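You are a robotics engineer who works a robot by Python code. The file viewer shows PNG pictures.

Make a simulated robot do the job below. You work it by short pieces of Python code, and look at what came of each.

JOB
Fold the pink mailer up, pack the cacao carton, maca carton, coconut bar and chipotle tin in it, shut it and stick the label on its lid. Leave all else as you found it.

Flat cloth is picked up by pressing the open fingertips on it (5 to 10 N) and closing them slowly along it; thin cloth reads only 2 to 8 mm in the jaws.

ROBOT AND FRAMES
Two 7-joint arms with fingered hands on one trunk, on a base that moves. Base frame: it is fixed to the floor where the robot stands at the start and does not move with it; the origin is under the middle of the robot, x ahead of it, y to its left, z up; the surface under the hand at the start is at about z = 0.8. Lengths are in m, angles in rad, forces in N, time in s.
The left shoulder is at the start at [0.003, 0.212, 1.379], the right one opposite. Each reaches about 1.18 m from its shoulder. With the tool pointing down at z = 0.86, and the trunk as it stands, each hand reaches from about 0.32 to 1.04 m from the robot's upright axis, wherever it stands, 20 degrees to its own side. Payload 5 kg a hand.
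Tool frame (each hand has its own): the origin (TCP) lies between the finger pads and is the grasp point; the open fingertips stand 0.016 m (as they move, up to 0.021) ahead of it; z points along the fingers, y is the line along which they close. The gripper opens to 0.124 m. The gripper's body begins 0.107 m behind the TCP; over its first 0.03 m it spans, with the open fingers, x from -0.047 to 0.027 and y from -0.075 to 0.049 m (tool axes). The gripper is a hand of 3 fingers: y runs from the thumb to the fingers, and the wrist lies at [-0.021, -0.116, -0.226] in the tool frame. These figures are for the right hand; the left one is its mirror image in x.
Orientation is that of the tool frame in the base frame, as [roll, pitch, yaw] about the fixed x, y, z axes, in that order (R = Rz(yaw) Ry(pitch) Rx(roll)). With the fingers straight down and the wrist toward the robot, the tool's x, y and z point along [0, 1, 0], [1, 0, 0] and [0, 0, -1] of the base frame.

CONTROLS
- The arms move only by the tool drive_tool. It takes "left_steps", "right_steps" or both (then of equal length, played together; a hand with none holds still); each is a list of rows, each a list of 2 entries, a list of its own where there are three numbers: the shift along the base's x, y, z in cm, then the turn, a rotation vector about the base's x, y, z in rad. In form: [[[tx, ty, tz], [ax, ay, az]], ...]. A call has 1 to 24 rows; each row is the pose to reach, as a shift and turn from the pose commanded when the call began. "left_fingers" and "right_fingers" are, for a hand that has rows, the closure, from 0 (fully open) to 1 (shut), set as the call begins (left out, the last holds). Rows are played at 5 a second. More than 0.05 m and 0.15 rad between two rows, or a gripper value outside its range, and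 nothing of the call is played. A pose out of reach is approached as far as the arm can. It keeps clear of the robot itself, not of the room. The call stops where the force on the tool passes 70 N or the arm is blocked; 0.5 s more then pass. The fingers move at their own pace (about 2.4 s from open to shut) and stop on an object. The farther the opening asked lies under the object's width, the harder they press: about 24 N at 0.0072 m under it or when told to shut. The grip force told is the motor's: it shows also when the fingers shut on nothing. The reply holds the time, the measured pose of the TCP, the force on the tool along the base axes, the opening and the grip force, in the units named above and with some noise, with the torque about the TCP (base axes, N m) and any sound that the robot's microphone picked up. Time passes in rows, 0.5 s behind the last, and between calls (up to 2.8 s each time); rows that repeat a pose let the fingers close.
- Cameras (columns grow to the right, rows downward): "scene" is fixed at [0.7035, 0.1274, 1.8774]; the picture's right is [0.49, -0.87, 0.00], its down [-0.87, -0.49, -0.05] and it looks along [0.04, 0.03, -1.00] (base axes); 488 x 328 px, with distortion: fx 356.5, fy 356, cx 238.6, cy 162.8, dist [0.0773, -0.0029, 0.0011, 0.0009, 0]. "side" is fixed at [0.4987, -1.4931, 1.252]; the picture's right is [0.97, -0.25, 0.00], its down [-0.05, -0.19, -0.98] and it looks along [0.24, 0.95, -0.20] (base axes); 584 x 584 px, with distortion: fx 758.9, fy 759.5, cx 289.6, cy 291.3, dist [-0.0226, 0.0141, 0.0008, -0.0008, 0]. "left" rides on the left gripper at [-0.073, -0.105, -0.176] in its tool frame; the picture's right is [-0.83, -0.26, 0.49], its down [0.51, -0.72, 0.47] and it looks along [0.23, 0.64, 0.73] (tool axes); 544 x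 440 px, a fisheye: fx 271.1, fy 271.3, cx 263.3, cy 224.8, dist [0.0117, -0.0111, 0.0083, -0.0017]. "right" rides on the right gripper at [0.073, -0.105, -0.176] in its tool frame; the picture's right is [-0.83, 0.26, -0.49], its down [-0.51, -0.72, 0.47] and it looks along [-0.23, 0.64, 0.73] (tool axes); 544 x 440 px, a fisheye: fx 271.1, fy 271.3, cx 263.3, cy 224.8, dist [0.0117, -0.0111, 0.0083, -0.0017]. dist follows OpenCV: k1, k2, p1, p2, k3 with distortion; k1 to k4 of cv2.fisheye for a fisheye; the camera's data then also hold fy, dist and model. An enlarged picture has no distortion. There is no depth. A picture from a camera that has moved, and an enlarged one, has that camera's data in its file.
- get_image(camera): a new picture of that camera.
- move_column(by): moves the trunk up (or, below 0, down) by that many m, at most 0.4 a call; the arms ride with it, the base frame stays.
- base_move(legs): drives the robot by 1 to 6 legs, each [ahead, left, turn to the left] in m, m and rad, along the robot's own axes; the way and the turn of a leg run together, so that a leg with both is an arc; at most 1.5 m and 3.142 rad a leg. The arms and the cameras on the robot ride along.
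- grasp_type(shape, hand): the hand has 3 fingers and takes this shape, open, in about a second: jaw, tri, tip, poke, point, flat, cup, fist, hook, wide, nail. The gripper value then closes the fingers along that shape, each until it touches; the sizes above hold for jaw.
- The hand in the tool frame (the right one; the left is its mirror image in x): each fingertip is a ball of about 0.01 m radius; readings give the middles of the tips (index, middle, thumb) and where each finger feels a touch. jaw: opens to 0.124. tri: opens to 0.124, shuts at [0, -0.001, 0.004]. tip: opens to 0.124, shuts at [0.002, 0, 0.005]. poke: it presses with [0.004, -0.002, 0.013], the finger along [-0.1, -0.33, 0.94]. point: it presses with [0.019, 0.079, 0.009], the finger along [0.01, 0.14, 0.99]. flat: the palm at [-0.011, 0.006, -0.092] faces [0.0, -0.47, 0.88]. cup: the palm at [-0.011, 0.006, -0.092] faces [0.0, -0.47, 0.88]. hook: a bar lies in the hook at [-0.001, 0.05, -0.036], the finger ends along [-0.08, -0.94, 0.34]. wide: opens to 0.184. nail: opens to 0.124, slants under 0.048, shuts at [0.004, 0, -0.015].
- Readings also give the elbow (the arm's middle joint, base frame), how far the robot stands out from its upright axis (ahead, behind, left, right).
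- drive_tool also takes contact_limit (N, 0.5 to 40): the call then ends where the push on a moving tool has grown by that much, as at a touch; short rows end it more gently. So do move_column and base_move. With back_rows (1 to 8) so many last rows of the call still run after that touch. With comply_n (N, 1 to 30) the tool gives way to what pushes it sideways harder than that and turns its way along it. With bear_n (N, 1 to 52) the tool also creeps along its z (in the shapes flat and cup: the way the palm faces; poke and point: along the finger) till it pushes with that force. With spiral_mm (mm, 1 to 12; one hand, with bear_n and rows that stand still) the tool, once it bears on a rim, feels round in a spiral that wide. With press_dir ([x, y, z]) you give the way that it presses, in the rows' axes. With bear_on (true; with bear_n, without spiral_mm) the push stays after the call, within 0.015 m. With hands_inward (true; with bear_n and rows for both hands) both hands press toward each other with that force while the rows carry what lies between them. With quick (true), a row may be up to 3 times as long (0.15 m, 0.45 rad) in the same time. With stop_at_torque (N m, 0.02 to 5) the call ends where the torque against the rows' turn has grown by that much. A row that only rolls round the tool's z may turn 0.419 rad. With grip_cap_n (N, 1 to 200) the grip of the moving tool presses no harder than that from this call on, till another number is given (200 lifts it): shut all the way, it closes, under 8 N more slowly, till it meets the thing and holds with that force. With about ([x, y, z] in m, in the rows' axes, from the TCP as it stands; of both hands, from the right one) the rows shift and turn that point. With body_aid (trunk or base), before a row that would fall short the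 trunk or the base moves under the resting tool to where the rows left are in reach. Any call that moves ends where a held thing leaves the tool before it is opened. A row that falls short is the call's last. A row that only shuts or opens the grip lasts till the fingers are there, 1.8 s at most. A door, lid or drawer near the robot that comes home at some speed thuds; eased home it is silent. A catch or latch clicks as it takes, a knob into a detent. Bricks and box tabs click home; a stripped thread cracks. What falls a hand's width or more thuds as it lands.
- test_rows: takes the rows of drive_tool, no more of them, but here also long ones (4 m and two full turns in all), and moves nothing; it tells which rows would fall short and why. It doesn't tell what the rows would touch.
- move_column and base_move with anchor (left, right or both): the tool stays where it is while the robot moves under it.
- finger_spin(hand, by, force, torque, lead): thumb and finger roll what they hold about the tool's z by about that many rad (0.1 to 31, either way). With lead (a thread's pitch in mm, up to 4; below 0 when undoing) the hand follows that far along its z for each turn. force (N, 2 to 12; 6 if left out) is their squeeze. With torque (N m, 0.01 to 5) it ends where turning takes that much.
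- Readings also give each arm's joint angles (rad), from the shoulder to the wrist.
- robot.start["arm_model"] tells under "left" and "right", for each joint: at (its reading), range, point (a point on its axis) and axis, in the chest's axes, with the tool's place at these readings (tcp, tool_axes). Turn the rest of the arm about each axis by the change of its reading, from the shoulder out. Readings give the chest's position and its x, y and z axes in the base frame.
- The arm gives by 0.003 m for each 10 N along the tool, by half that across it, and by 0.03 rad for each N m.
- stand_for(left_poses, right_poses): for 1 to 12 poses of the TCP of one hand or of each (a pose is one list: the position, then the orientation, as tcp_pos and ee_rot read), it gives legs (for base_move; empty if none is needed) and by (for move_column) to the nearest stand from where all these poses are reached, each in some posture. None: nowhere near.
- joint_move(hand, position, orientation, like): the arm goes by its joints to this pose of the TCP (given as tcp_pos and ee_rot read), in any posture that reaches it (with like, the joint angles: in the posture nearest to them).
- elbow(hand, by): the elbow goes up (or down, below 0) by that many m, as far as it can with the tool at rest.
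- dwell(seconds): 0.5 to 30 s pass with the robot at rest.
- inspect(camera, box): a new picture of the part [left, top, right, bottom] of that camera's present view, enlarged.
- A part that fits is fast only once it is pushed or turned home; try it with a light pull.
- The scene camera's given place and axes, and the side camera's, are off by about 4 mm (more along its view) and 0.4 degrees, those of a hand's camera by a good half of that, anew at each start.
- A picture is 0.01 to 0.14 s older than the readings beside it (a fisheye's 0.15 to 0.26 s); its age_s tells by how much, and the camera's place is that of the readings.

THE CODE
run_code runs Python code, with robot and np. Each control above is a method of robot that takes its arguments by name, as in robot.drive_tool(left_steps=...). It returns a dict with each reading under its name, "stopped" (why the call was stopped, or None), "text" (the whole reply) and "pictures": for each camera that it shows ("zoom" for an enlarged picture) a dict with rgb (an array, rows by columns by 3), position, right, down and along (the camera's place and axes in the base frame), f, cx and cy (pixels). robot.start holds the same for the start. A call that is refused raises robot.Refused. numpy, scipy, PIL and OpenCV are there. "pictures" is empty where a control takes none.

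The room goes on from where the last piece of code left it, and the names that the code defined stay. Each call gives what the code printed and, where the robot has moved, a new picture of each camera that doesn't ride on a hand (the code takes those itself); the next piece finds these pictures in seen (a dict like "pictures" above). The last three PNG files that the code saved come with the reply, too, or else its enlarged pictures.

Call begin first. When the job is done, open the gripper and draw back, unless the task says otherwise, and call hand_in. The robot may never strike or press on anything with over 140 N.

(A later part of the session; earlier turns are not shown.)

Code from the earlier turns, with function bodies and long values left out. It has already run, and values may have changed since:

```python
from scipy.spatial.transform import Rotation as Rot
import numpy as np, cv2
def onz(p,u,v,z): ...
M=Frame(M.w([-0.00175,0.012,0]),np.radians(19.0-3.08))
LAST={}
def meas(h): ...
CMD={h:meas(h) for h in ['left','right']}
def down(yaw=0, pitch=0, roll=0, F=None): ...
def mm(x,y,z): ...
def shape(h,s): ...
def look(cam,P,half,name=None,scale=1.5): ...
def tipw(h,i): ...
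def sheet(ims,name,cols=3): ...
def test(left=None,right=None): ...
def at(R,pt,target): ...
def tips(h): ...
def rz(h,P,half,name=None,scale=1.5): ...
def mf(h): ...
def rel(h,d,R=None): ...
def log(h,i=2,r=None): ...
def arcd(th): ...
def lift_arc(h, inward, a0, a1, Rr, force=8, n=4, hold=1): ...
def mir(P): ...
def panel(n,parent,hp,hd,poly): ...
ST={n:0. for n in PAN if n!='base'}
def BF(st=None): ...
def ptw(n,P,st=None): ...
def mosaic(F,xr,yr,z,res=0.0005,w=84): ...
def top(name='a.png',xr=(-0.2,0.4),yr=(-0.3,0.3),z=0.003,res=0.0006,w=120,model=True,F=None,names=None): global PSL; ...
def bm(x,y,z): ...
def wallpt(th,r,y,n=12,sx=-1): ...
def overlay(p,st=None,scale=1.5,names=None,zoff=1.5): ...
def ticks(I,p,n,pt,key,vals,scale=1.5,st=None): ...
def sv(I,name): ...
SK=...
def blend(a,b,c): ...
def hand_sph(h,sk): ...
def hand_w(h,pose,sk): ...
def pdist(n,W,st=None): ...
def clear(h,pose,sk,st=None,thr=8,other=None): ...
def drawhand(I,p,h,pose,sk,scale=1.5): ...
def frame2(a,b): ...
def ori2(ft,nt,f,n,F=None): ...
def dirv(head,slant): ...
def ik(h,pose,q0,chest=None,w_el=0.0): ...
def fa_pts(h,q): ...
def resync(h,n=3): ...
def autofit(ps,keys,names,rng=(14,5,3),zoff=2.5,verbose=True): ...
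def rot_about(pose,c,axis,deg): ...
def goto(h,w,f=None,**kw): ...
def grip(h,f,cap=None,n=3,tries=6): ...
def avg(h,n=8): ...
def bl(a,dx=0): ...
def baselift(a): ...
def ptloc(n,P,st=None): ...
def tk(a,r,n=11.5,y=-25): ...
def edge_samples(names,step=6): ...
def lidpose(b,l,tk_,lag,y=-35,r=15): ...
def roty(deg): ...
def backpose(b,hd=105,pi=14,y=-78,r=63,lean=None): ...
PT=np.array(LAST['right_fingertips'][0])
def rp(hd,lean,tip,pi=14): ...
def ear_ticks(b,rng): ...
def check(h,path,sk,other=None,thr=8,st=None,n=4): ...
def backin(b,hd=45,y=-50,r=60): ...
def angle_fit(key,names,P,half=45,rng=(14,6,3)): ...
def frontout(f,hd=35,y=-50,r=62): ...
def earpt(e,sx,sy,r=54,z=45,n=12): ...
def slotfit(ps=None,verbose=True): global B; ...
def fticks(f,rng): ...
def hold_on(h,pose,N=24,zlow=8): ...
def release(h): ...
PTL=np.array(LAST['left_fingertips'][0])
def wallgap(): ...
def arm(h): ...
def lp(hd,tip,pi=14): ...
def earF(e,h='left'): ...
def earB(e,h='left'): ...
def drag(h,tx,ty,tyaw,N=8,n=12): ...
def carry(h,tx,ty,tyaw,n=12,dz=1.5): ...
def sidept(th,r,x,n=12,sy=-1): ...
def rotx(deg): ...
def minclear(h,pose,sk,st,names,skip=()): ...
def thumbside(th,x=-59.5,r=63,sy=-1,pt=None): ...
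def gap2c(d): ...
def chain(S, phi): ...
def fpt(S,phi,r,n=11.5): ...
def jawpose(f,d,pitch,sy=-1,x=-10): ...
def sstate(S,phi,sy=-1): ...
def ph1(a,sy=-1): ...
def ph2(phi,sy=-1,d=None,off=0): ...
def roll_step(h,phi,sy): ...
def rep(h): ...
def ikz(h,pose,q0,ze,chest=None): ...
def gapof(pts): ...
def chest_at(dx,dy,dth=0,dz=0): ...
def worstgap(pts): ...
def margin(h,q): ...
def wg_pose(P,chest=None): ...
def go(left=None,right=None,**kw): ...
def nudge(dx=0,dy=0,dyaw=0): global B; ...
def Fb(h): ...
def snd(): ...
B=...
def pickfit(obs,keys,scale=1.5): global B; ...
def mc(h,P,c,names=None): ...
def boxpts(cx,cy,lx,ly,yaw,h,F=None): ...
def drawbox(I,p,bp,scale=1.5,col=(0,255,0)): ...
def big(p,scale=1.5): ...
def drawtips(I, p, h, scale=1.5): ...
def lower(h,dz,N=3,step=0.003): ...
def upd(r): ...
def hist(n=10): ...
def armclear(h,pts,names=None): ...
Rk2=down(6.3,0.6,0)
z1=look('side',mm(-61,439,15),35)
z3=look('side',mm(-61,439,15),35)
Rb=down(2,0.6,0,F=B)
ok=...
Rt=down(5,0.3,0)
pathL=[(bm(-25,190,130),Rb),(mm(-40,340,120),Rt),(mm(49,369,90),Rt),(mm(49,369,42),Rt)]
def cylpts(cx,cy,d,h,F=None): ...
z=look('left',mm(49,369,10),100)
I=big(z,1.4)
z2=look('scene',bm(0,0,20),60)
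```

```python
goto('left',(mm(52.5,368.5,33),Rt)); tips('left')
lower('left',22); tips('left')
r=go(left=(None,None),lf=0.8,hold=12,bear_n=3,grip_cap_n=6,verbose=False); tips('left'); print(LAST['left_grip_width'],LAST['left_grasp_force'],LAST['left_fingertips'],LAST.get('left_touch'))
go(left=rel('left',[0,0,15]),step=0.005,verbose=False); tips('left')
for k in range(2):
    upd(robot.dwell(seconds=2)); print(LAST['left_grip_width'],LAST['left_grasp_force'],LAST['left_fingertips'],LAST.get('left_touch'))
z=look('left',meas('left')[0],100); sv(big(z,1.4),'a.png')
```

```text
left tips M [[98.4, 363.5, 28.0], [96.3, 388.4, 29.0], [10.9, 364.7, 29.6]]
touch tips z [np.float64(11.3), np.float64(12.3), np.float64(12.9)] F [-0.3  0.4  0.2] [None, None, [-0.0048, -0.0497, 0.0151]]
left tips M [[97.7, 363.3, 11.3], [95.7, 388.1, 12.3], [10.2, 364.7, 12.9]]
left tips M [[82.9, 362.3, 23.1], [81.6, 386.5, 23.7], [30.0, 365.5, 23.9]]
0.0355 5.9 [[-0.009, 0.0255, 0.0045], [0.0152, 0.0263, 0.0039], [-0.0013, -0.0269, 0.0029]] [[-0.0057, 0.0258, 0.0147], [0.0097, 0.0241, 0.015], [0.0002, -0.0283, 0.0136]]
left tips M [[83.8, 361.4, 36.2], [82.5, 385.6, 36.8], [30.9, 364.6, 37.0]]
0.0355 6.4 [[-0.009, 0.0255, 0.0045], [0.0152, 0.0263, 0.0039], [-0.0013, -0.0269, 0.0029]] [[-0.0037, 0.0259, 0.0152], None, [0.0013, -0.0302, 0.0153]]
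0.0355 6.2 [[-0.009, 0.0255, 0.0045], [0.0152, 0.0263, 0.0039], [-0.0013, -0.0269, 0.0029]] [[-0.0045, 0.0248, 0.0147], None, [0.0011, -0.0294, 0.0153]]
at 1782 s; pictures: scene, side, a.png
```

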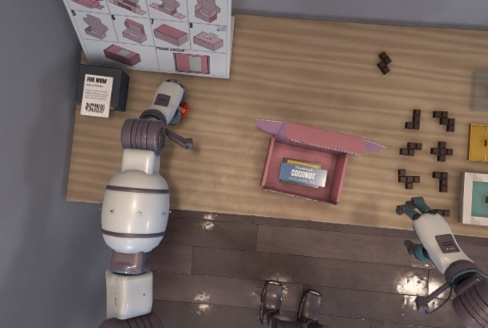

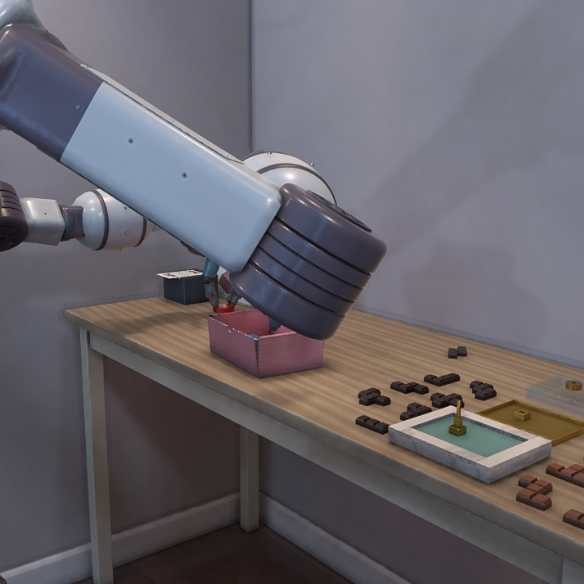

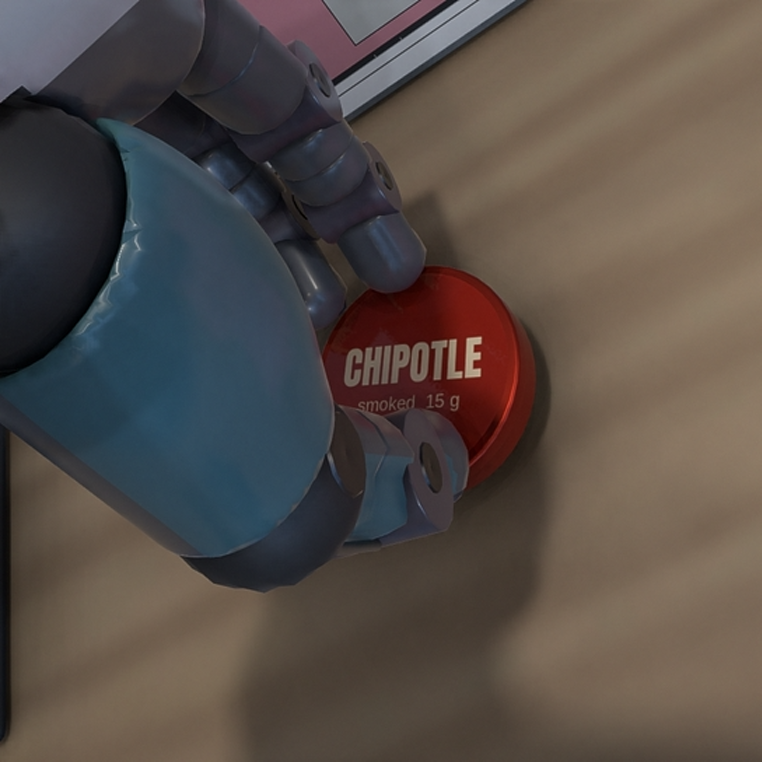

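```python
resync('left'); lower('left',25,N=1.5,step=0.002); tips('left')
grip('left',0.46,cap=200); resync('left'); tips('left')
z=look('left',mm(52,369,10),100); I=big(z,1.4); drawbox(I,z,cylpts(52.5,370,56,13),1.4); drawtips(I,z,'left',1.4); sv(I,'a.png'); hist(14)
```

```text
touch tips z [np.float64(22.3), np.float64(22.9), np.float64(23.1)] F [-0.8 -0.1 -0.6] [[-0.0038, 0.0256, 0.015], None, [0.0015, -0.0292, 0.0145]]
left tips M [[83.8, 362.4, 22.3], [82.5, 386.6, 22.9], [30.9, 365.6, 23.1]]
left grip 0.0663 0.1 [[-0.0099, 0.042, 0.0049], [0.016, 0.0436, 0.0049], [0.0002, -0.044, 0.0039]] None
left tips M [[100.4, 362.9, 22.1], [99.8, 388.8, 22.1], [13.8, 365.6, 21.9]]
1773.2 [ 252.4 -415.3 1382.1] bow 6.16 L [ 53.6 368.6  15.9] R [-128.4 -289.7  159.2]
1777.0 [ 252.2 -415.6 1382.1] bow 6.15 L [ 56.7 369.1  27.2] R [-128.6 -289.9  159.1]
1778.0 [ 252.5 -415.3 1382.1] bow 6.16 L [ 57.6 368.2  40.3] R [-128.3 -289.8  159.4]
1780.0 [ 252.4 -415.3 1382.1] bow 6.15 L [ 57.6 368.6  40.2] R [-128.3 -289.7  159.3]
1782.0 [ 252.4 -415.3 1382.1] bow 6.15 L [ 57.6 368.6  40.1] R [-128.3 -289.7  159.2]
1782.5 [ 252.4 -415.3 1382.1] bow 6.15 L [ 57.6 368.6  40.1] R [-128.3 -289.7  159.2]
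1783.0 [ 252.4 -415.3 1382.1] bow 6.15 L [ 57.6 368.6  40.1] R [-128.3 -289.7  159.2]
1783.5 [ 252.4 -415.3 1382.1] bow 6.15 L [ 57.6 368.6  40.1] R [-128.3 -289.7  159.2]
1786.0 [ 252.4 -415.3 1382.1] bow 6.17 L [ 57.5 369.2  26.4] R [-128.4 -289.7  159.1]
1787.8 [ 252.4 -415.3 1382.1] bow 6.15 L [ 57.6 369.2  26.4] R [-128.3 -289.8  159.3]
1788.6 [ 252.4 -415.3 1382.1] bow 6.15 L [ 57.7 369.3  26.4] R [-128.3 -289.7  159.2]
1789.1 [ 252.4 -415.3 1382.1] bow 6.15 L [ 57.7 369.3  26.3] R [-128.3 -289.7  159.2]
1789.6 [ 252.4 -415.3 1382.1] bow 6.15 L [ 57.7 369.3  26.3] R [-128.3 -289.8  159.2]
1790.1 [ 252.4 -415.3 1382.1] bow 6.15 L [ 57.6 369.2  26.4] R [-128.3 -289.8  159.2]
at 1790 s; pictures: scene, side, a.png
```

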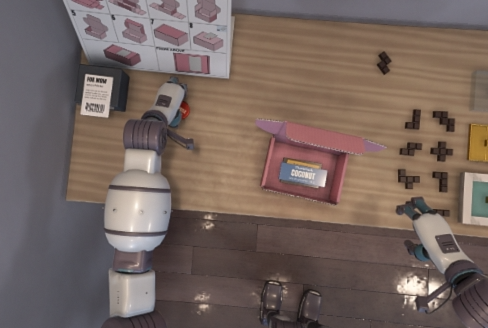

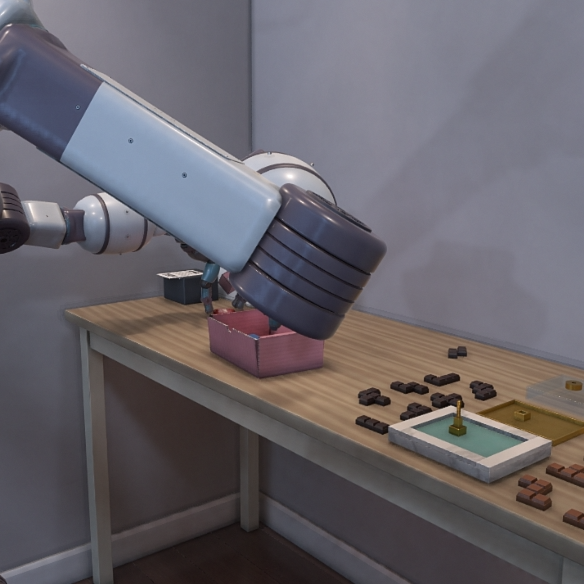

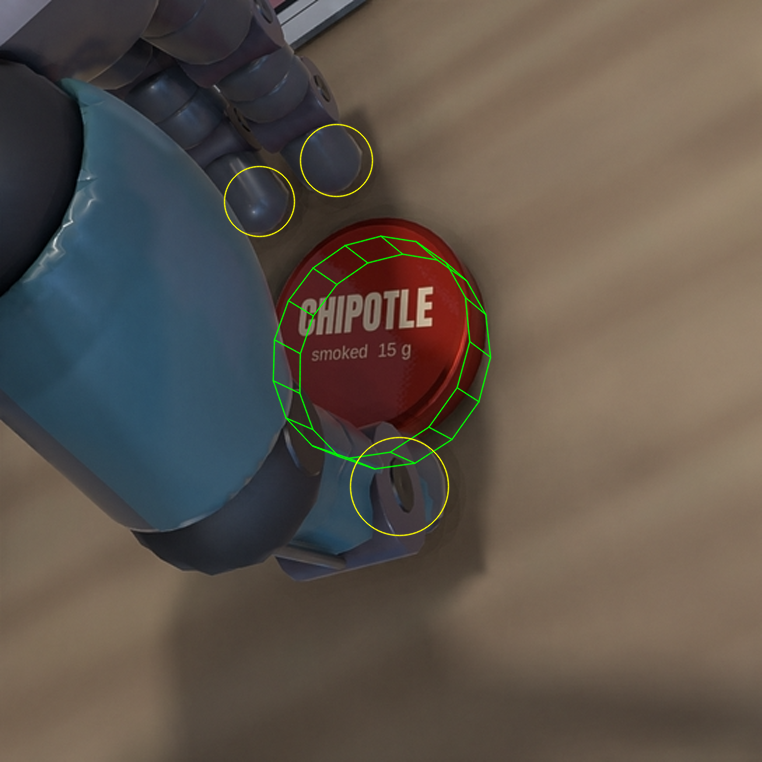

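```python
goto('left',(mm(57.5,369.2,17.5),CMD['left'][1]),step=0.003); tips('left'); print(mf('left'),LAST.get('left_touch'))
r=go(left=(None,None),lf=0.8,hold=10,grip_cap_n=6,verbose=False); tips('left'); print(LAST['left_grip_width'],LAST['left_grasp_force'],LAST['left_fingertips'],LAST.get('left_touch'))
resync('left')
go(left=rel('left',[0,0,12]),step=0.005,verbose=False); tips('left')
for k in range(2):
    upd(robot.dwell(seconds=2)); print(LAST['left_grip_width'],LAST['left_grasp_force'],LAST['left_fingertips'],LAST.get('left_touch'))
z=look('left',meas('left')[0],100); sv(big(z,1.4),'a.png')
```

```text
left tips M [[99.6, 363.3, 14.4], [98.9, 389.2, 14.2], [13.0, 365.8, 14.1]]
[0.3708 0.2062 0.1   ] None
left tips M [[91.0, 364.5, 14.0], [86.9, 388.8, 13.7], [19.9, 365.9, 14.3]]
0.0467 5.9 [[-0.0076, 0.0334, 0.0055], [0.0169, 0.0314, 0.0055], [0.0, -0.0373, 0.0041]] [[-0.0067, 0.026, 0.006], [0.0129, 0.0227, 0.0057], [0.0006, -0.0288, 0.0055]]
left tips M [[88.9, 361.9, 25.2], [85.6, 388.1, 24.5], [18.6, 365.3, 25.1]]
0.0469 6.5 [[-0.0095, 0.0324, 0.0051], [0.0169, 0.0314, 0.0055], [0.0, -0.0373, 0.0041]] [[-0.0065, 0.0257, 0.0058], [0.0132, 0.023, 0.006], [0.0009, -0.0289, 0.0048]]
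0.0469 6.1 [[-0.0095, 0.0324, 0.0051], [0.0169, 0.0314, 0.0055], [0.0, -0.0373, 0.0041]] [[-0.0075, 0.0259, 0.0064], [0.0125, 0.0222, 0.0061], [0.0009, -0.0294, 0.0047]]
at 1802 s; pictures: scene, side, a.png
```

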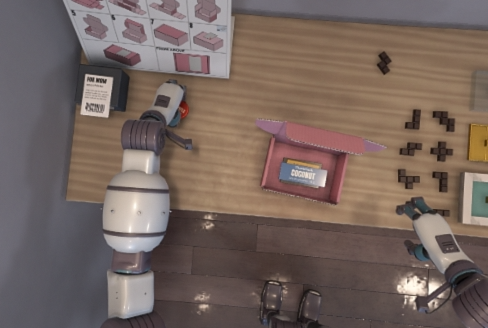

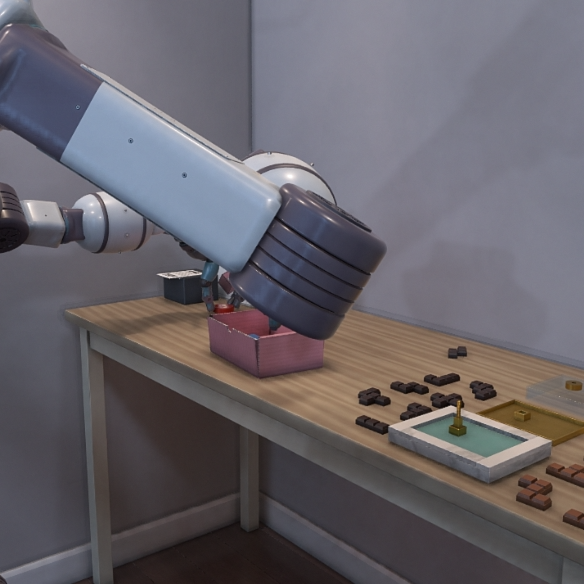

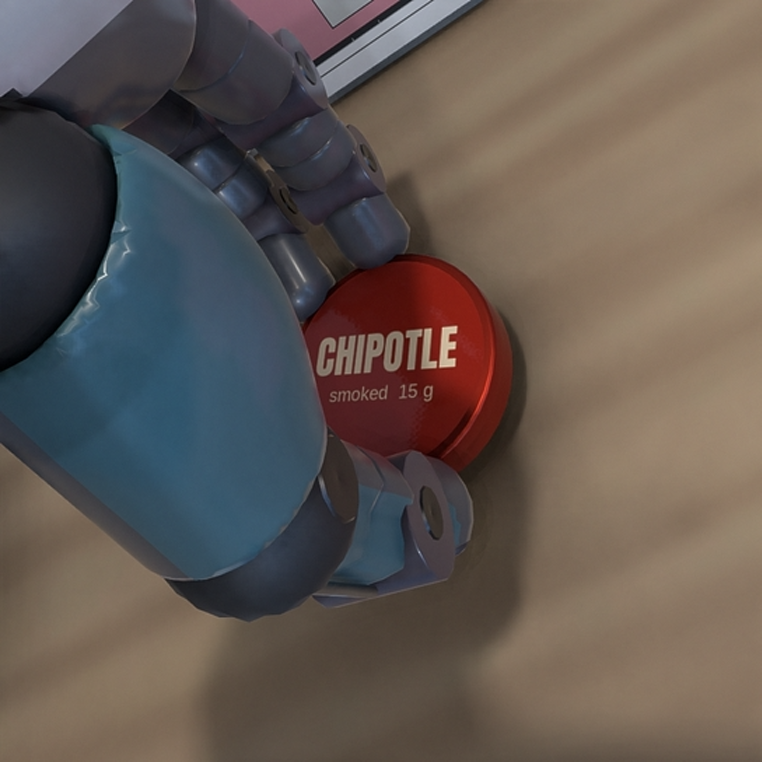

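```python
C=np.array([B.l(onz(z2,(u-762+0.5)/1.5-0.5,(v+0.5)/1.5-0.5,0.838))*1000 for u,v in ((1012,200),(1287,251),(1271,350),(997,301))]); print(C.round(1),C.mean(0))
cx,cy=C.mean(0)[:2]+[2.5,0]
resync('left'); Rb=down(2,0.3,0,F=B)
pathL=[(mm(50,369,42),CMD['left'][1]),(mm(-40,330,45),Rt),(bm(-16,200,45),Rb),(bm(-16,190,112),Rb),(bm(cx-2,cy,112),Rb),(bm(cx,cy,85),Rb)]
check('left',pathL,blend('jaw0','jaw1',0.6),other=('right',CMD['right'],'jaw0'),thr=10)
ok=True
for P in pathL:
    r=go(left=P,step=0.016,verbose=False); print((B.l(meas('left')[0])*1000).round(1),LAST['left_grip_width'],LAST['left_grasp_force'],r['stopped'] or '')
    if r['stopped'] or LAST['left_grip_width']<0.04: ok=False; break
if ok:
    goto('left',(bm(cx,cy,70),Rb),step=0.008); print((B.l(meas('left')[0])*1000).round(1))
    r=lower('left',22,N=1.5,step=0.002); print((B.l(meas('left')[0])*1000).round(1),LAST['left_grip_width'])
    if r['stopped']:
        grip('left',0.52,cap=200); resync('left'); go(left=(bm(cx-2,cy,130),Rb),step=0.012,verbose=False); resync('left')
        go(left=[(bm(-35,150,140),Rb),(mm(-150,280,150),down(-10))],verbose=False)
zs=look('scene',bm(20,0,80),80); z=look('left',bm(0,0,50),110); sheet([overlay(zs,scale=1.8),big(z,1.3)],'a.png',2)
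```

```text
[[  8.3  64.6  38. ]
 [ 13.2 -69.7  38. ]
 [-35.  -72.   38. ]
 [-40.7  61.3  38. ]] [-13.558   -3.9235  38.    ]
clear: [[['table:t3 19'], ['table:t3 22']], [], [], [], [], []]
[ 97.  396.7  41.9] 0.0469 6.5 
[  5.9 359.6  45.2] 0.0469 6.1 
[-15.7 198.4  44.7] 0.0469 5.7 
[-17.4 191.4 110.6] 0.0474 6.5 
[-12.7  -4.4 110.2] 0.0468 6.0 
[-11.3  -3.   85.4] 0.0468 6.0 
[-10.7  -2.8  69.6]
touch tips z [np.float64(51.6), np.float64(52.3), np.float64(51.2)] F [ 0.5 -0.3 -0.2] [[-0.0071, 0.0254, 0.0058], [0.013, 0.0234, 0.0058], [-0.0003, -0.0293, 0.0046]]
[-10.1  -1.8  56.5] 0.0477
left grip 0.0593 0.0 [[-0.0092, 0.0392, 0.005], [0.0164, 0.0394, 0.0037], [0.0002, -0.0409, 0.004]] None
at 1830 s; pictures: scene, side, a.png
```

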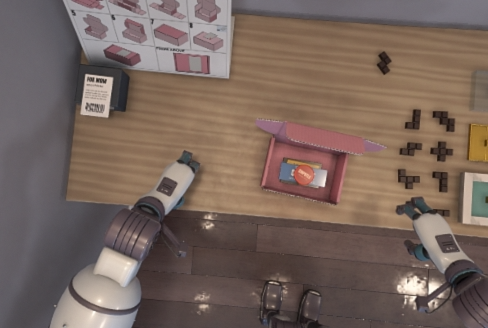

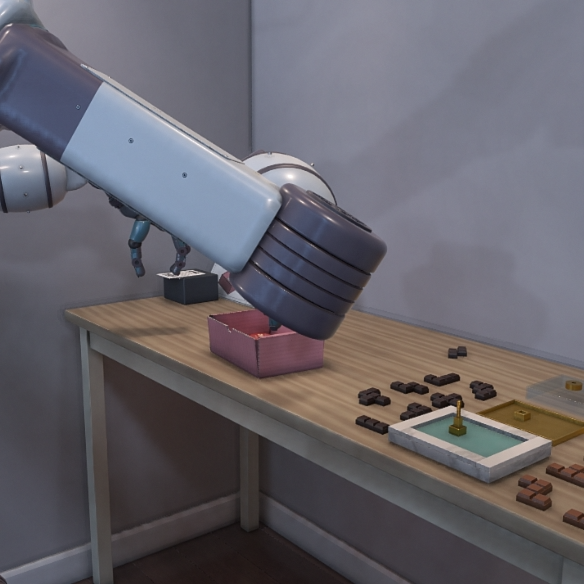

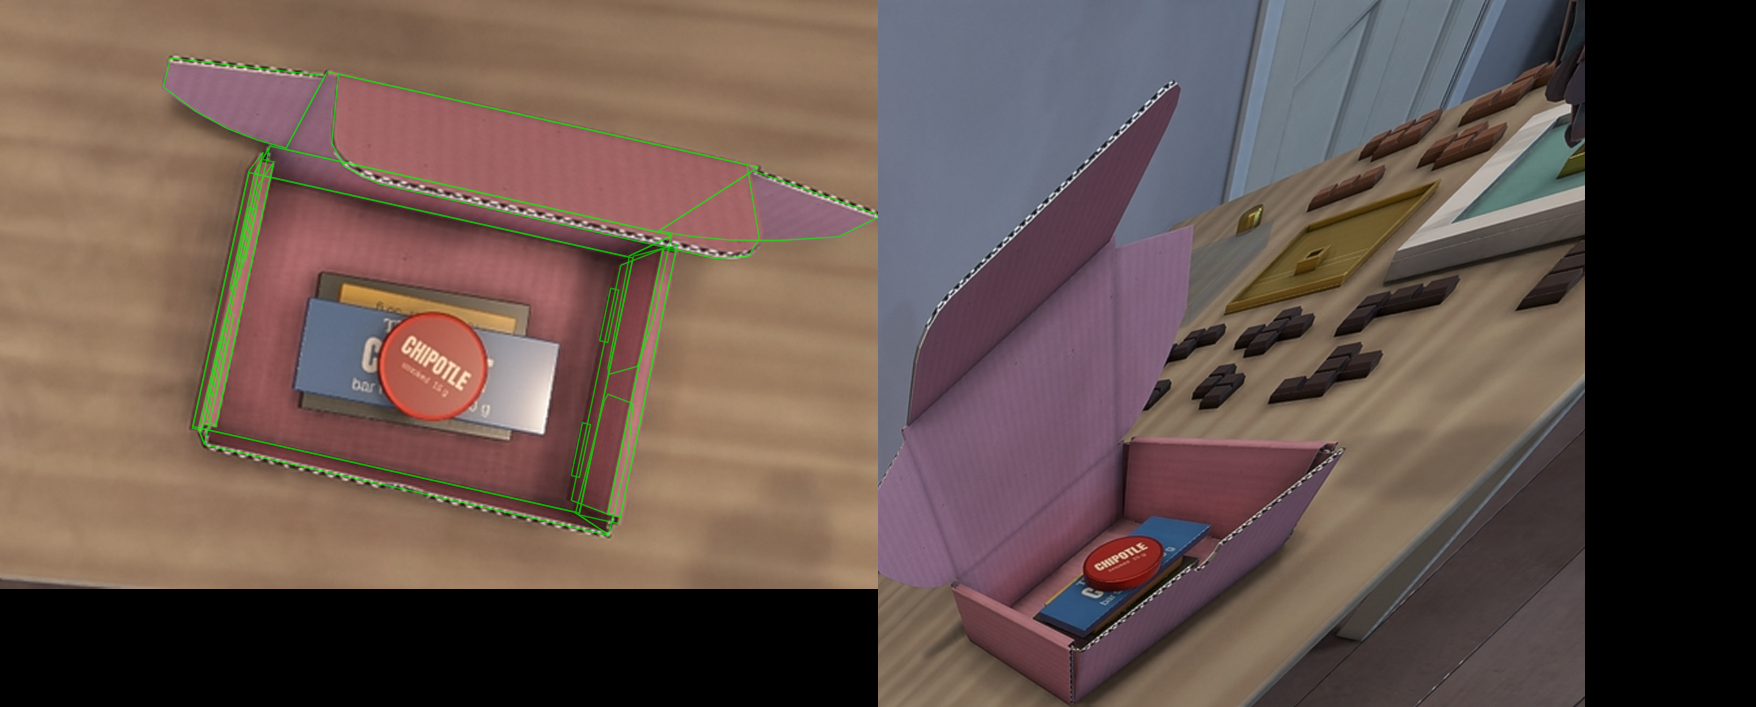

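```python
def flappt(th,sy,r=54,xf=232,n=11,st=None):
    k='dL' if sy>0 else 'dR'; s=dict(st or ST); s[k]=th
    return ptw(k,np.array([[xf,sy*(97+r),1.5-n]]),s)[0]
def tuckpose(y,r=48,back=0,st=None,hd=0):
    s=st or ST; a=s['B']+s['lid']+s['tuck']-90
    Rr=down(0,a,F=BF(s)); n=Rr[:,1]; Rr=Rot.from_rotvec(n*np.radians(hd)).as_matrix()@Rr
    p=ptw('tuck',np.array([[288.5+r,y,1.5]]),s)[0]
    P=at(Rr,[0,0,0.005],p); return (P[0]-Rr[:,2]*back/1000,Rr)
def flappose(th,sy,hd=72,pi=35,**kw):
    return at(down(-sy*hd,pi,F=B),PTL if sy>0 else PT,flappt(th,sy,**kw))
TA=tuckpose(0)
print((B.l(TA[0])*1000).round(1),clear('right',TA,'jaw1'))
q=np.array(LAST['left_joint angles'])
for th in (-25,-10,0,20,45,70,90,105,118):
    P=flappose(th,1); q1,e,a,pts=ikz('left',P,q,1.12)
    print(th,(B.l(flappt(th,1))*1000).round(0),clear('left',P,'point',dict(ST,dL=max(th,0)),thr=15,other=('right',TA,'jaw1')),q1.round(2),round(e),np.round(wg_pose(P),2),(M.l(pts[5])*1000).round())
print(SK['point'])
test(right=[tuckpose(0,back=70),TA]); test(left=[flappose(t,1) for t in (-25,45,118)])
```

```text
[ 56.2  -0.  254.8] ['tuck:m3 -3']
-25 [119. 141. 157.] ['dL:i2 10'] [ 0.89  0.59 -0.18  0.61  1.8  -1.58 -1.71] 0 [226.94   0.9 ] [ 22. 398. 232.]
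-10 [107. 148. 159.] ['dL:i2 0'] [ 0.85  0.65 -0.3   0.67  1.94 -1.54 -1.7 ] 0 [218.2    0.89] [ 10. 405. 234.]
0 [ 98. 151. 160.] ['dL:i2 -7'] [ 0.83  0.69 -0.36  0.72  2.01 -1.51 -1.69] 0 [214.16   0.89] [  1. 408. 235.]
20 [ 79. 152. 162.] ['dL:i2 -2'] [ 0.78  0.76 -0.43  0.83  2.13 -1.45 -1.67] 0 [210.86   0.87] [-18. 408. 237.]
45 [ 57. 143. 165.] ['dL:i3 -1'] [ 0.71  0.82 -0.47  0.96  2.21 -1.38 -1.65] 0 [207.62   0.85] [-40. 399. 240.]
70 [ 40. 126. 167.] ['dL:i3 -2'] [ 0.65  0.86 -0.49  1.08  2.25 -1.31 -1.63] 0 [192.29   0.83] [-57. 382. 242.]
90 [ 33. 108. 168.] ['dL:i3 -2'] [ 0.62  0.88 -0.51  1.15  2.27 -1.26 -1.61] 0 [186.62   0.81] [-63. 364. 243.]
105 [ 32.  94. 168.] ['dL:i3 -2'] [ 0.62  0.89 -0.52  1.18  2.28 -1.22 -1.6 ] 0 [186.11   0.8 ] [-64. 349. 243.]
118 [ 34.  81. 168.] ['dL:i3 -2'] [ 0.62  0.89 -0.54  1.2   2.28 -1.2  -1.59] 0 [188.14   0.8 ] [-62. 337. 242.]
{'i': [(16, 64, -50), (18, 75, -22), (19, 79, 0)], 'm': [(-14, 34, -33), (-14, -2, -36), (-14, -7, -66)], 't': [(18, -17, -70), (22, 15, -45), (24, 40, -34)]}
every row is in reach
right fingertips at the last pose, as now bent (base frame): [[0.907, 0.015, 1.089], [0.914, -0.008, 1.089], [0.854, -0.01, 1.031]]
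every row is in reach
left fingertips at the last pose, as now bent (base frame): [[0.824, 0.099, 0.935], [0.844, 0.114, 0.936], [0.793, 0.159, 0.891]]
at 1830 s; pictures: scene, side
```

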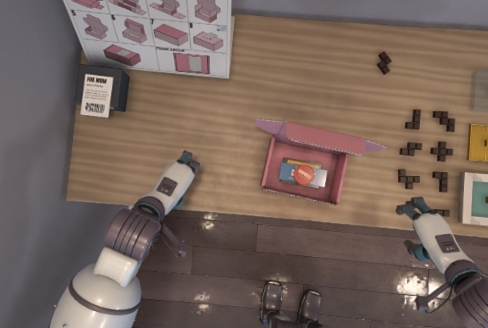

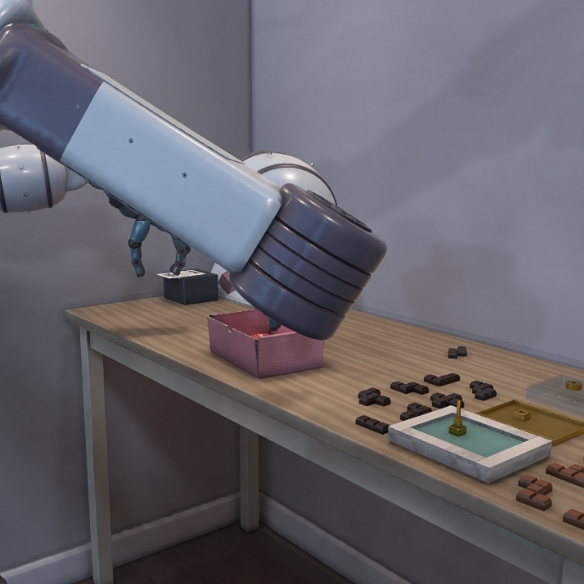

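```python
shape('left','point'); grip('left',0.0); PTL=np.array(LAST['left_fingertips'][0]); resync('left')
PF=flappose(-30,1)
pathL=[(bm(-40,320,170),down(-45,20,F=B)),(PF[0]+B.wv([-0.03,0.09,0.01]),PF[1]),(PF[0]+B.wv([0,0.05,0]),PF[1]),PF]
print([np.round(wg_pose(P),2).tolist() for P in pathL]); check('left',pathL,'point',thr=12)
go(left=pathL[:3]); goto('left',PF)
resync('right'); T0=tuckpose(0,back=75)
pathR=[(bm(-80,-150,250),down(10,25,F=B)),tuckpose(0,back=120),T0]
check('right',pathR,blend('jaw0','jaw1',0.6),thr=15,other=('left',PF,'point'))
go(right=pathR[:2],rf=0.6); goto('right',T0)
z1=look('side',T0[0],80); z2=look('scene',bm(70,60,200),65); z3=look('left',bm(70,30,200),130); z4=look('right',bm(50,0,250),130)
sheet([drawtips(drawtips(overlay(z,scale=s),z,'right',s),z,'left',s) for z,s in ((z1,1.2),(z2,1.5),(z3,1.3),(z4,1.3))],'a.png',2)
```

```text
> stops so far: 2
left point [[-0.0185, 0.0822, -0.0013], [0.0137, -0.0102, -0.0627], [-0.0241, 0.04, -0.0314]] 0.0
left grip 0.0 0.0 [[-0.0192, 0.0773, -0.0003], [0.014, -0.0089, -0.0703], [-0.0234, 0.0379, -0.0322]] None
[[94.88, 0.72], [136.21, 0.92], [180.18, 0.93], [229.63, 0.9]]
clear: [[], [], [], []]
  > left hand out of reach, approached as far as the arm can: row 13 (row 13: the arm is stretched; short by 0.009 m and 0.0 rad)
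  > stops so far: 2
left M [ 71.1 233.1 116.1] err [0. 0. 0.] 0.000 F [0.7 0.  0.6] w 0.0 g 0.1 q [ 1.12  0.59 -0.24  0.19  1.73 -1.69 -1.94]
clear: [[], [], []]
  > stops so far: 2
right M [-68.2 -30.5 347. ] err [ 0.5 -1.4  7.4] 0.012 F [-0.3  0.3 -0.4] w 0.0503 g 0.0 q [ 1.05  0.11 -1.38  1.96 -0.47 -1.72  1.27]
at 1849 s; pictures: scene, side, a.png
```

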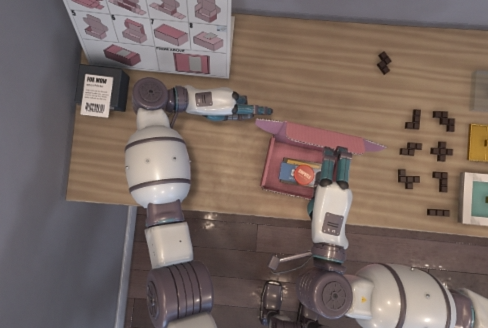

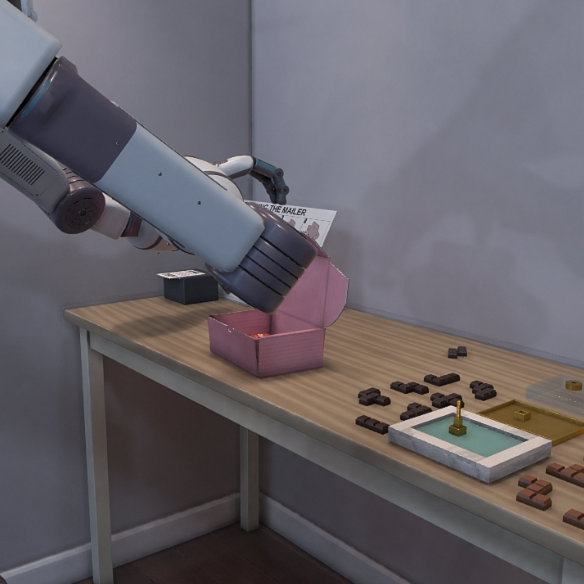

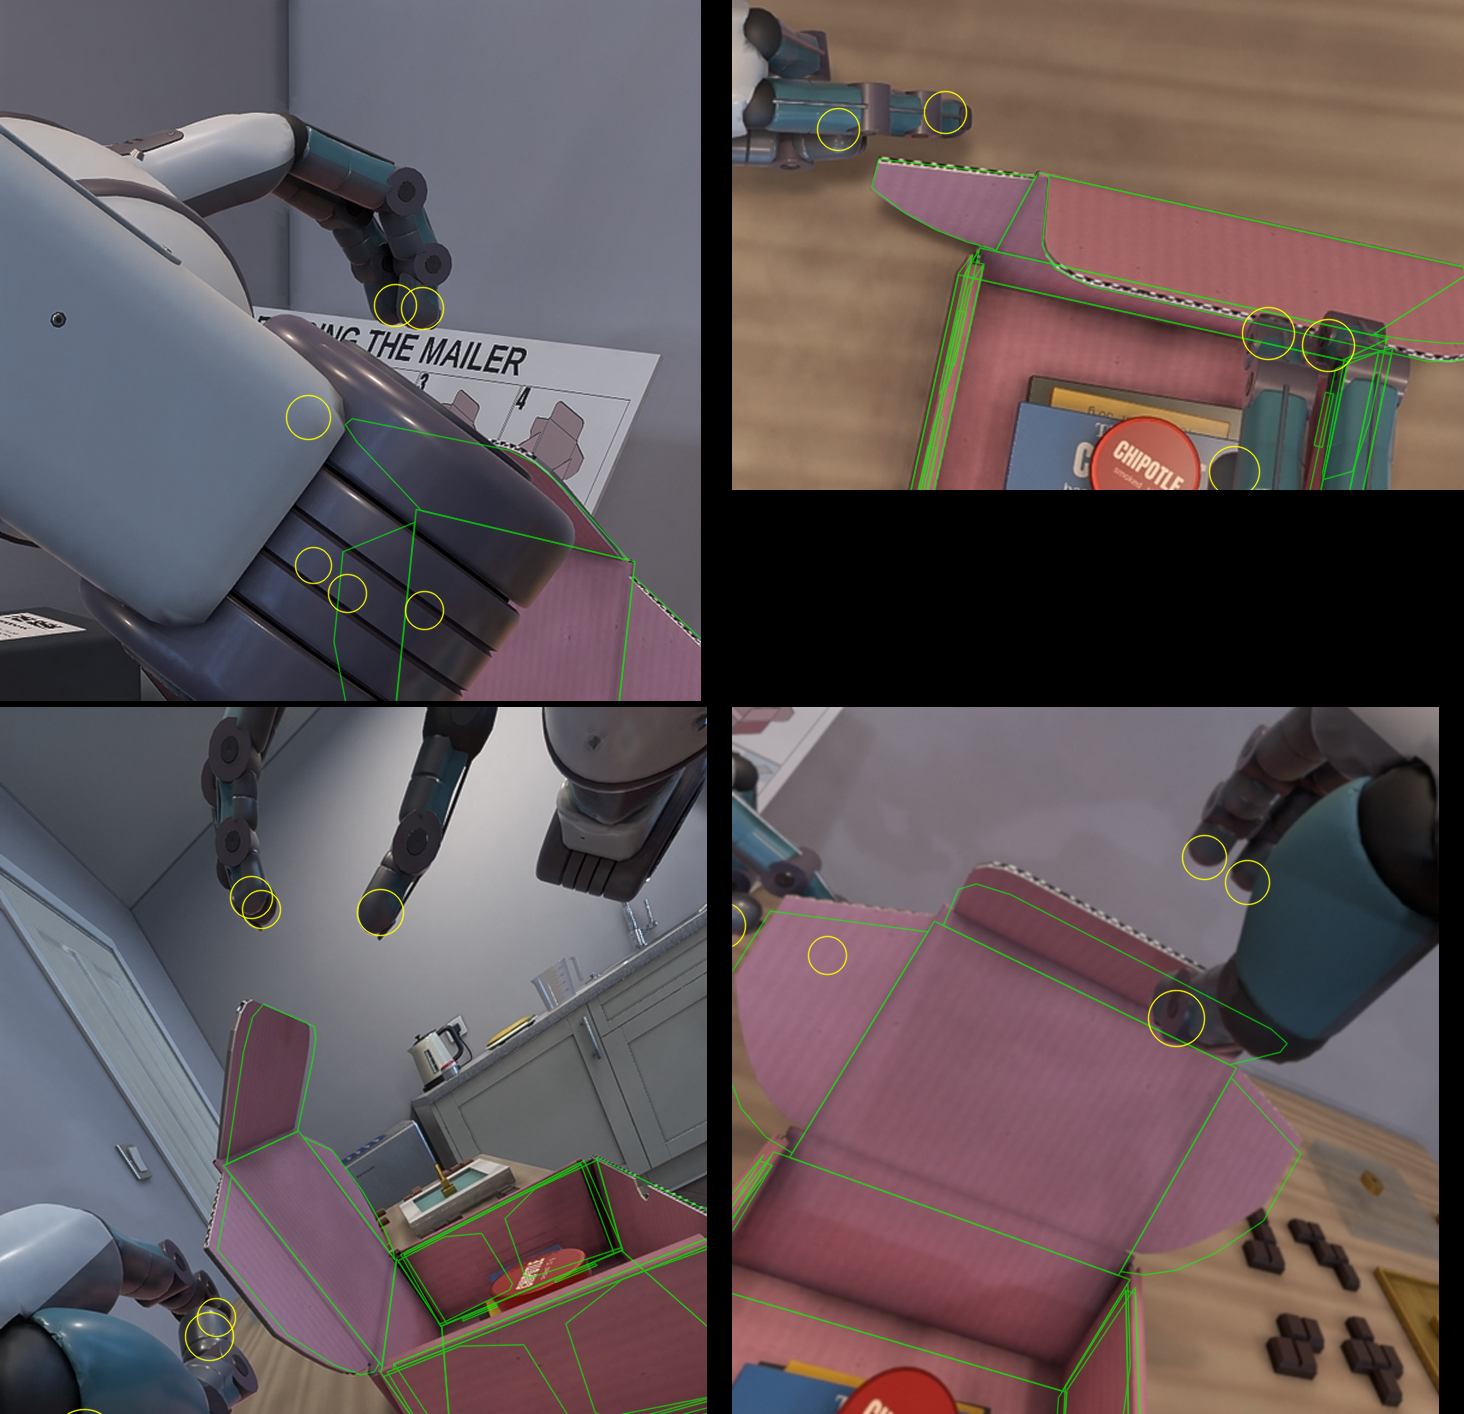

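```python
TA=tuckpose(5,r=46); TA=(TA[0]+B.wv([0.003,0,0]),TA[1])
goto('right',TA,step=0.012); rep('right')
z3=look('left',bm(70,0,240),80)
grip('right',1.0,cap=18); rep('right'); resync('right'); print((B.l(CMD['right'][0])*1000).round(1),(B.l(TA[0])*1000).round(1))
z4=look('left',bm(70,30,170),130)
sheet([drawtips(overlay(z,scale=1.3),z,'right',1.3) for z in (z3,z4)],'a.png',2)
```

```text
0.0503 0.1 F [-0.2 -0.3  0.3] T [-0.02 -0.    0.01] [[87.8, 13.6, 274.0], [37.2, 5.1, 226.3]]
right grip 0.0 18.5 [[0.0072, 0.0037, 0.0047], [-0.016, 0.0057, 0.004], [-0.0003, -0.0136, 0.0034]] [[0.0071, -0.0015, 0.0059], [-0.016, -0.0017, 0.0037], [-0.0002, -0.0059, 0.0035]]
0.0 18.5 F [-0.1  1.9  2.1] T [ 0.11 -0.08  0.01] [[67.1, 14.1, 252.6], [54.0, 6.6, 241.3]]
[ 61.2   6.8 253.4] [ 60.6   5.  253.4]
at 1857 s; pictures: scene, side, a.png
```

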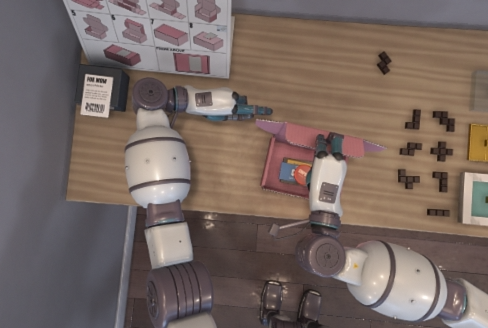

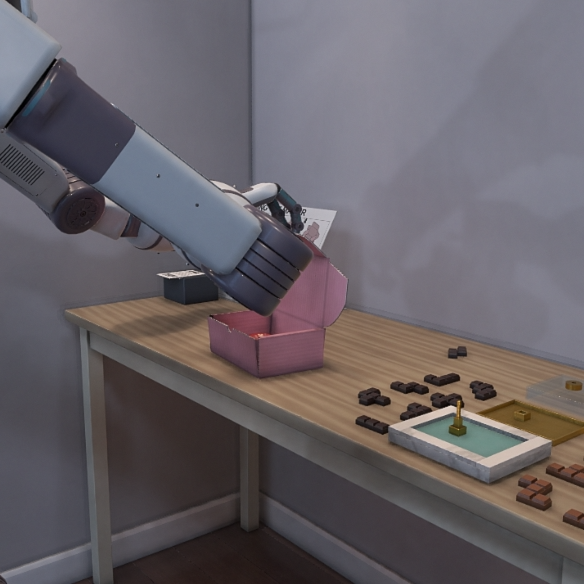

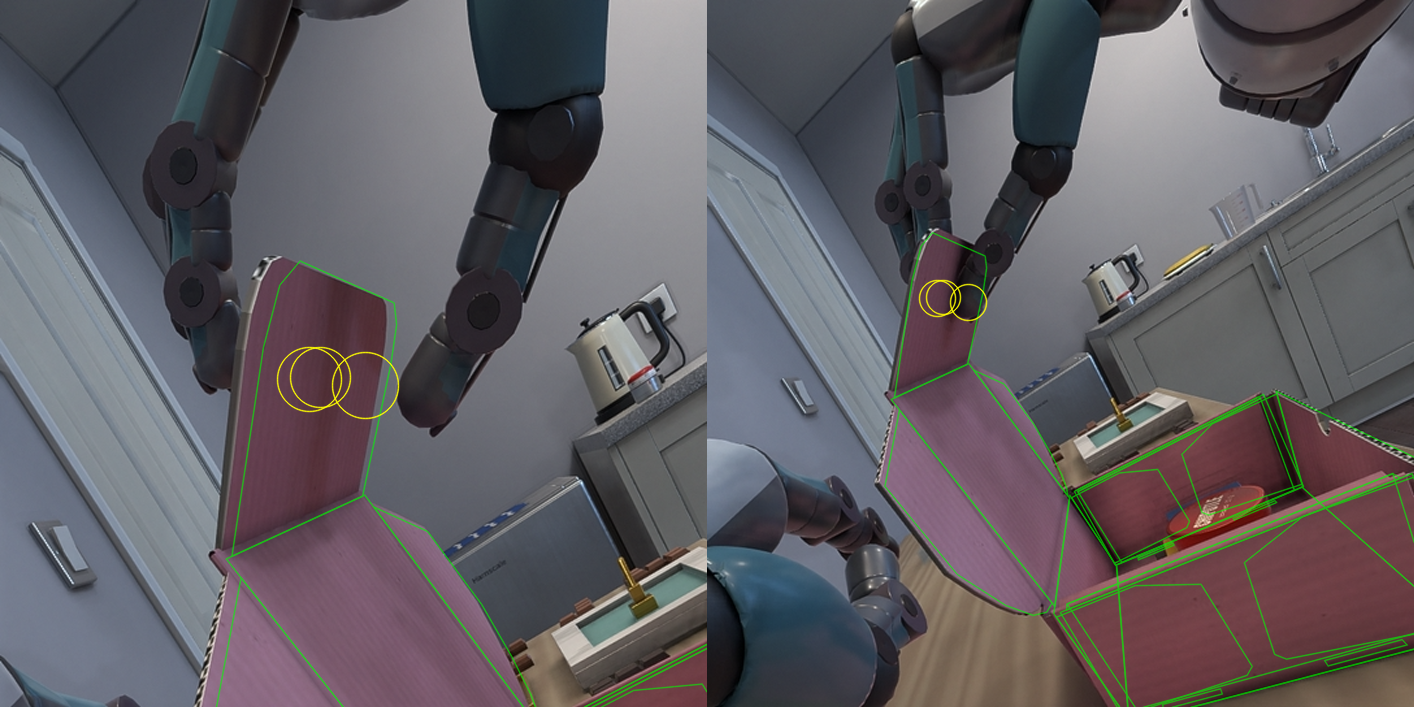

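```python
resync('left'); goto('left',flappose(-18,1),step=0.006)
for grp in ((-10,0,10),(20,30),(40,50,60)):
    r=go(left=[flappose(t,1) for t in grp],step=0.004,hold=2,verbose=False)
    print(grp[-1],'FL',Fb('left').round(1),'FR',Fb('right').round(1),'TR',B.lv(LAST['right_wrist_torque']).round(2),LAST.get('left_touch'),(B.lv(tipw('left',0)-flappt(grp[-1],1))*1000).round(1),r['stopped'] or '')
    if r['stopped'] or np.linalg.norm(Fb('left'))>8: break
ST['dL']=grp[-1]
z2=look('scene',bm(30,40,120),70); z4=look('left',bm(50,60,130),140); z5=look('right',bm(50,80,150),110)
sheet([overlay(z2,scale=1.5),overlay(z4,scale=1.3),overlay(z5,scale=1.3)],'a.png',2)
```

```text
!! 1858.1 heard: click, click
10 FL [0.4 0.5 0.1] FR [-0.5  0.3  2. ] TR [ 0.11 -0.03 -0.07] [[-0.0298, 0.0739, -0.0262], None, None] [-0.7  0.6 -2.9] 
30 FL [ 1.   0.5 -0.1] FR [-1.1  0.5  2. ] TR [ 0.04 -0.03  0.05] [[-0.0279, 0.0741, -0.0257], None, None] [-1.4 -0.5 -0.8] 
60 FL [ 1.5  1.9 -1.2] FR [-1.2 -1.5  2. ] TR [0.06 0.   0.14] [[-0.0291, 0.0784, -0.0197], None, None] [ 1.4 -0.5  1.8]
at 1868 s; pictures: scene, side, a.png
```

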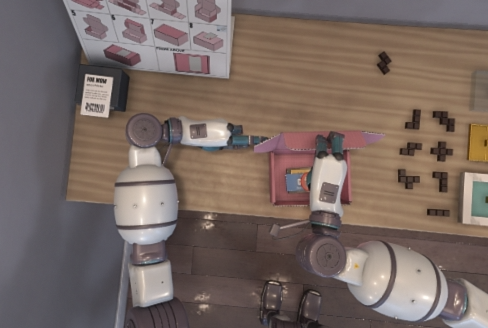

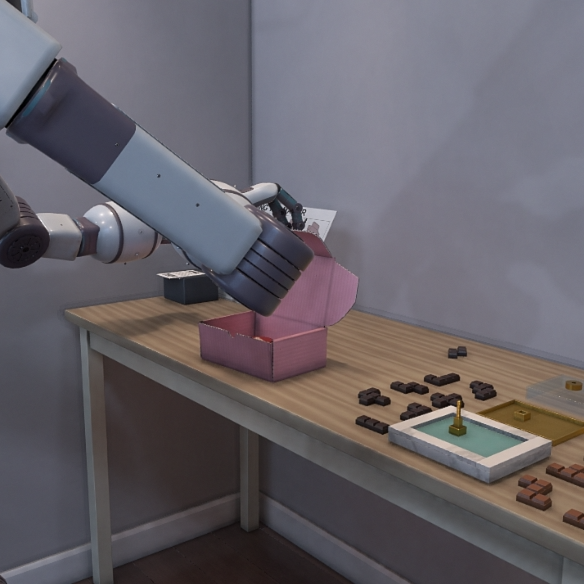

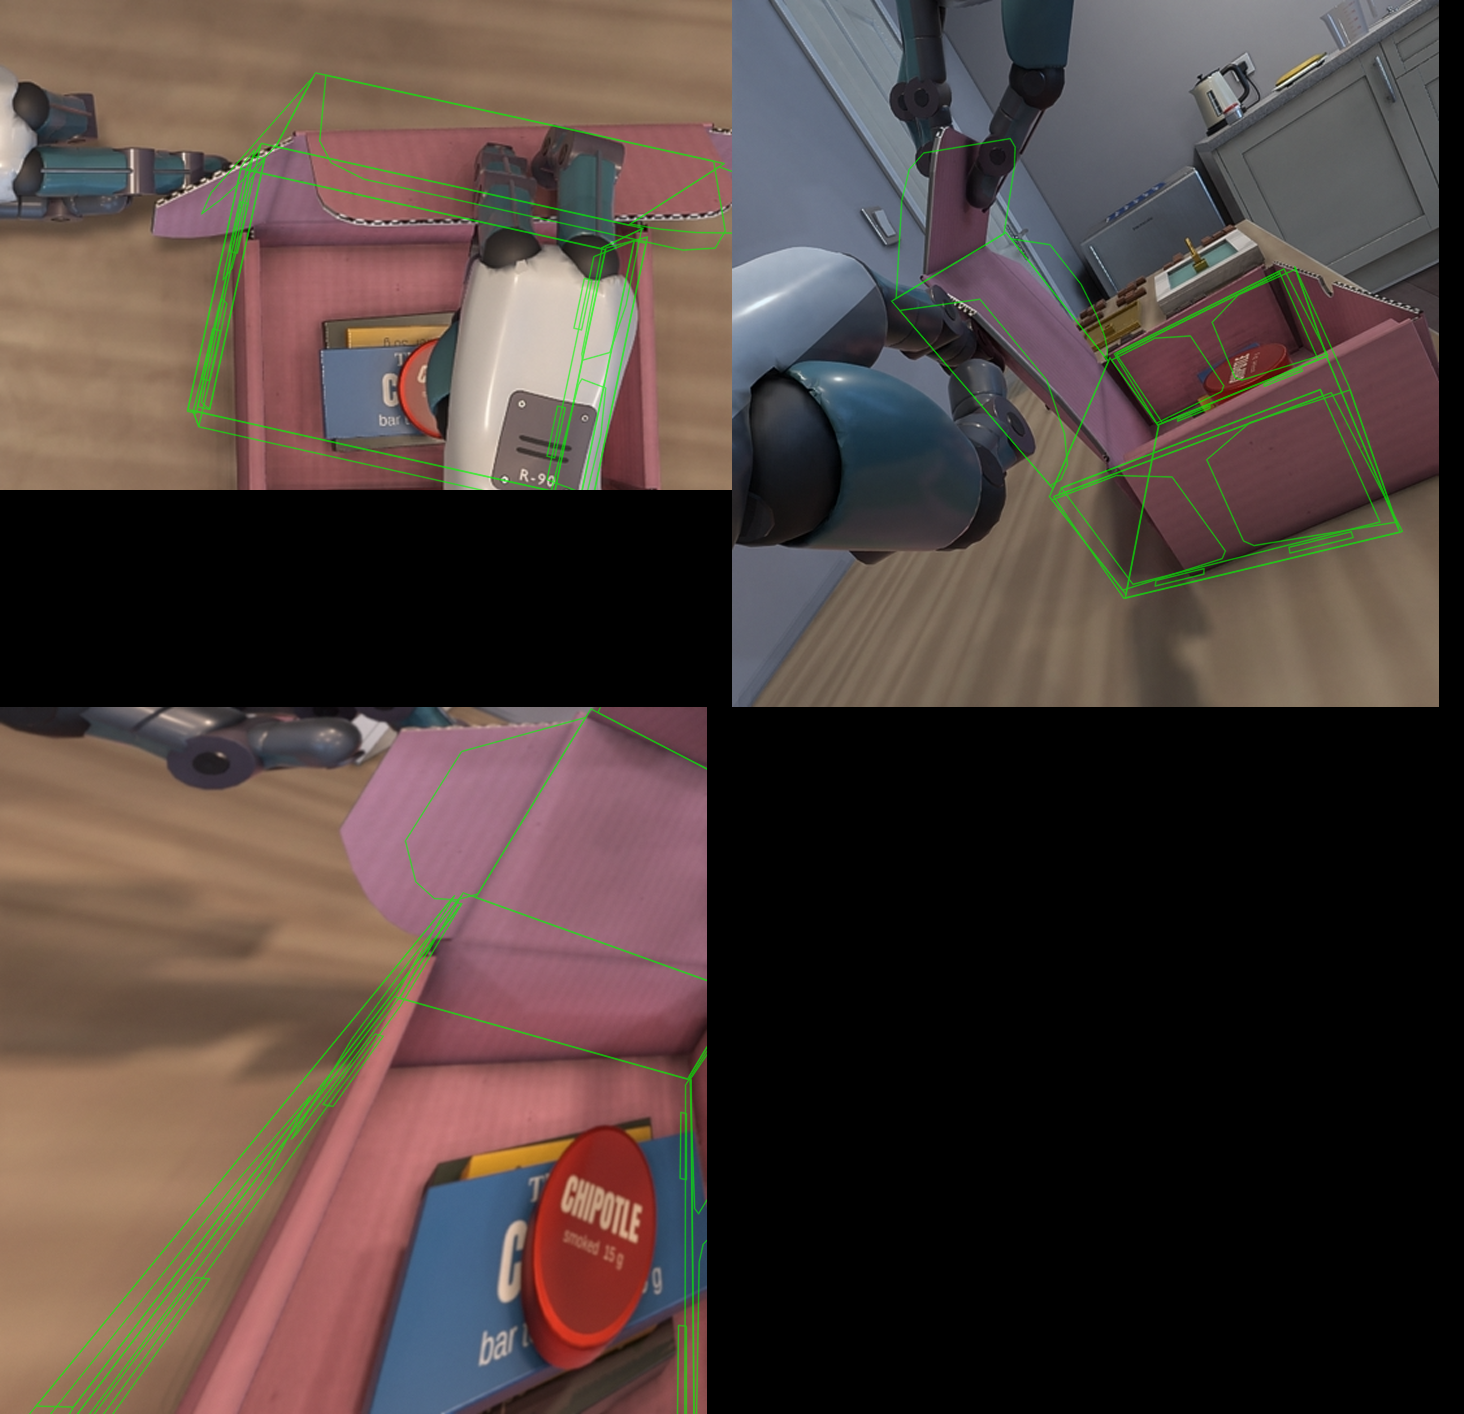

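```python
resync('left'); go(left=(CMD['left'][0]+B.wv([0.012,0.055,0.005]),None),step=0.005,verbose=False)
grip('right',0.65,cap=200); resync('right')
go(right=(CMD['right'][0]-CMD['right'][1][:,2]*0.075,None),step=0.012,verbose=False)
go(right=(bm(-130,-130,200),down(10,10,F=B)),verbose=False)
zs=look('scene',bm(10,0,80),80); sv(big(zs,2.5),'a.png')
z1=look('right',bm(-20,85,15),70); z2=look('left',bm(0,-100,30),70); z3=look('side',bm(0,0,100),90)
sheet([big(z1,1.3),big(z2,1.3),big(z3,1.2)],'b.png',3)
```

```text
right grip 0.0439 0.1 [[0.0081, 0.0316, 0.0051], [-0.0159, 0.0311, 0.0049], [-0.0002, -0.0329, 0.0039]] None
at 1882 s; pictures: scene, side, a.png
```

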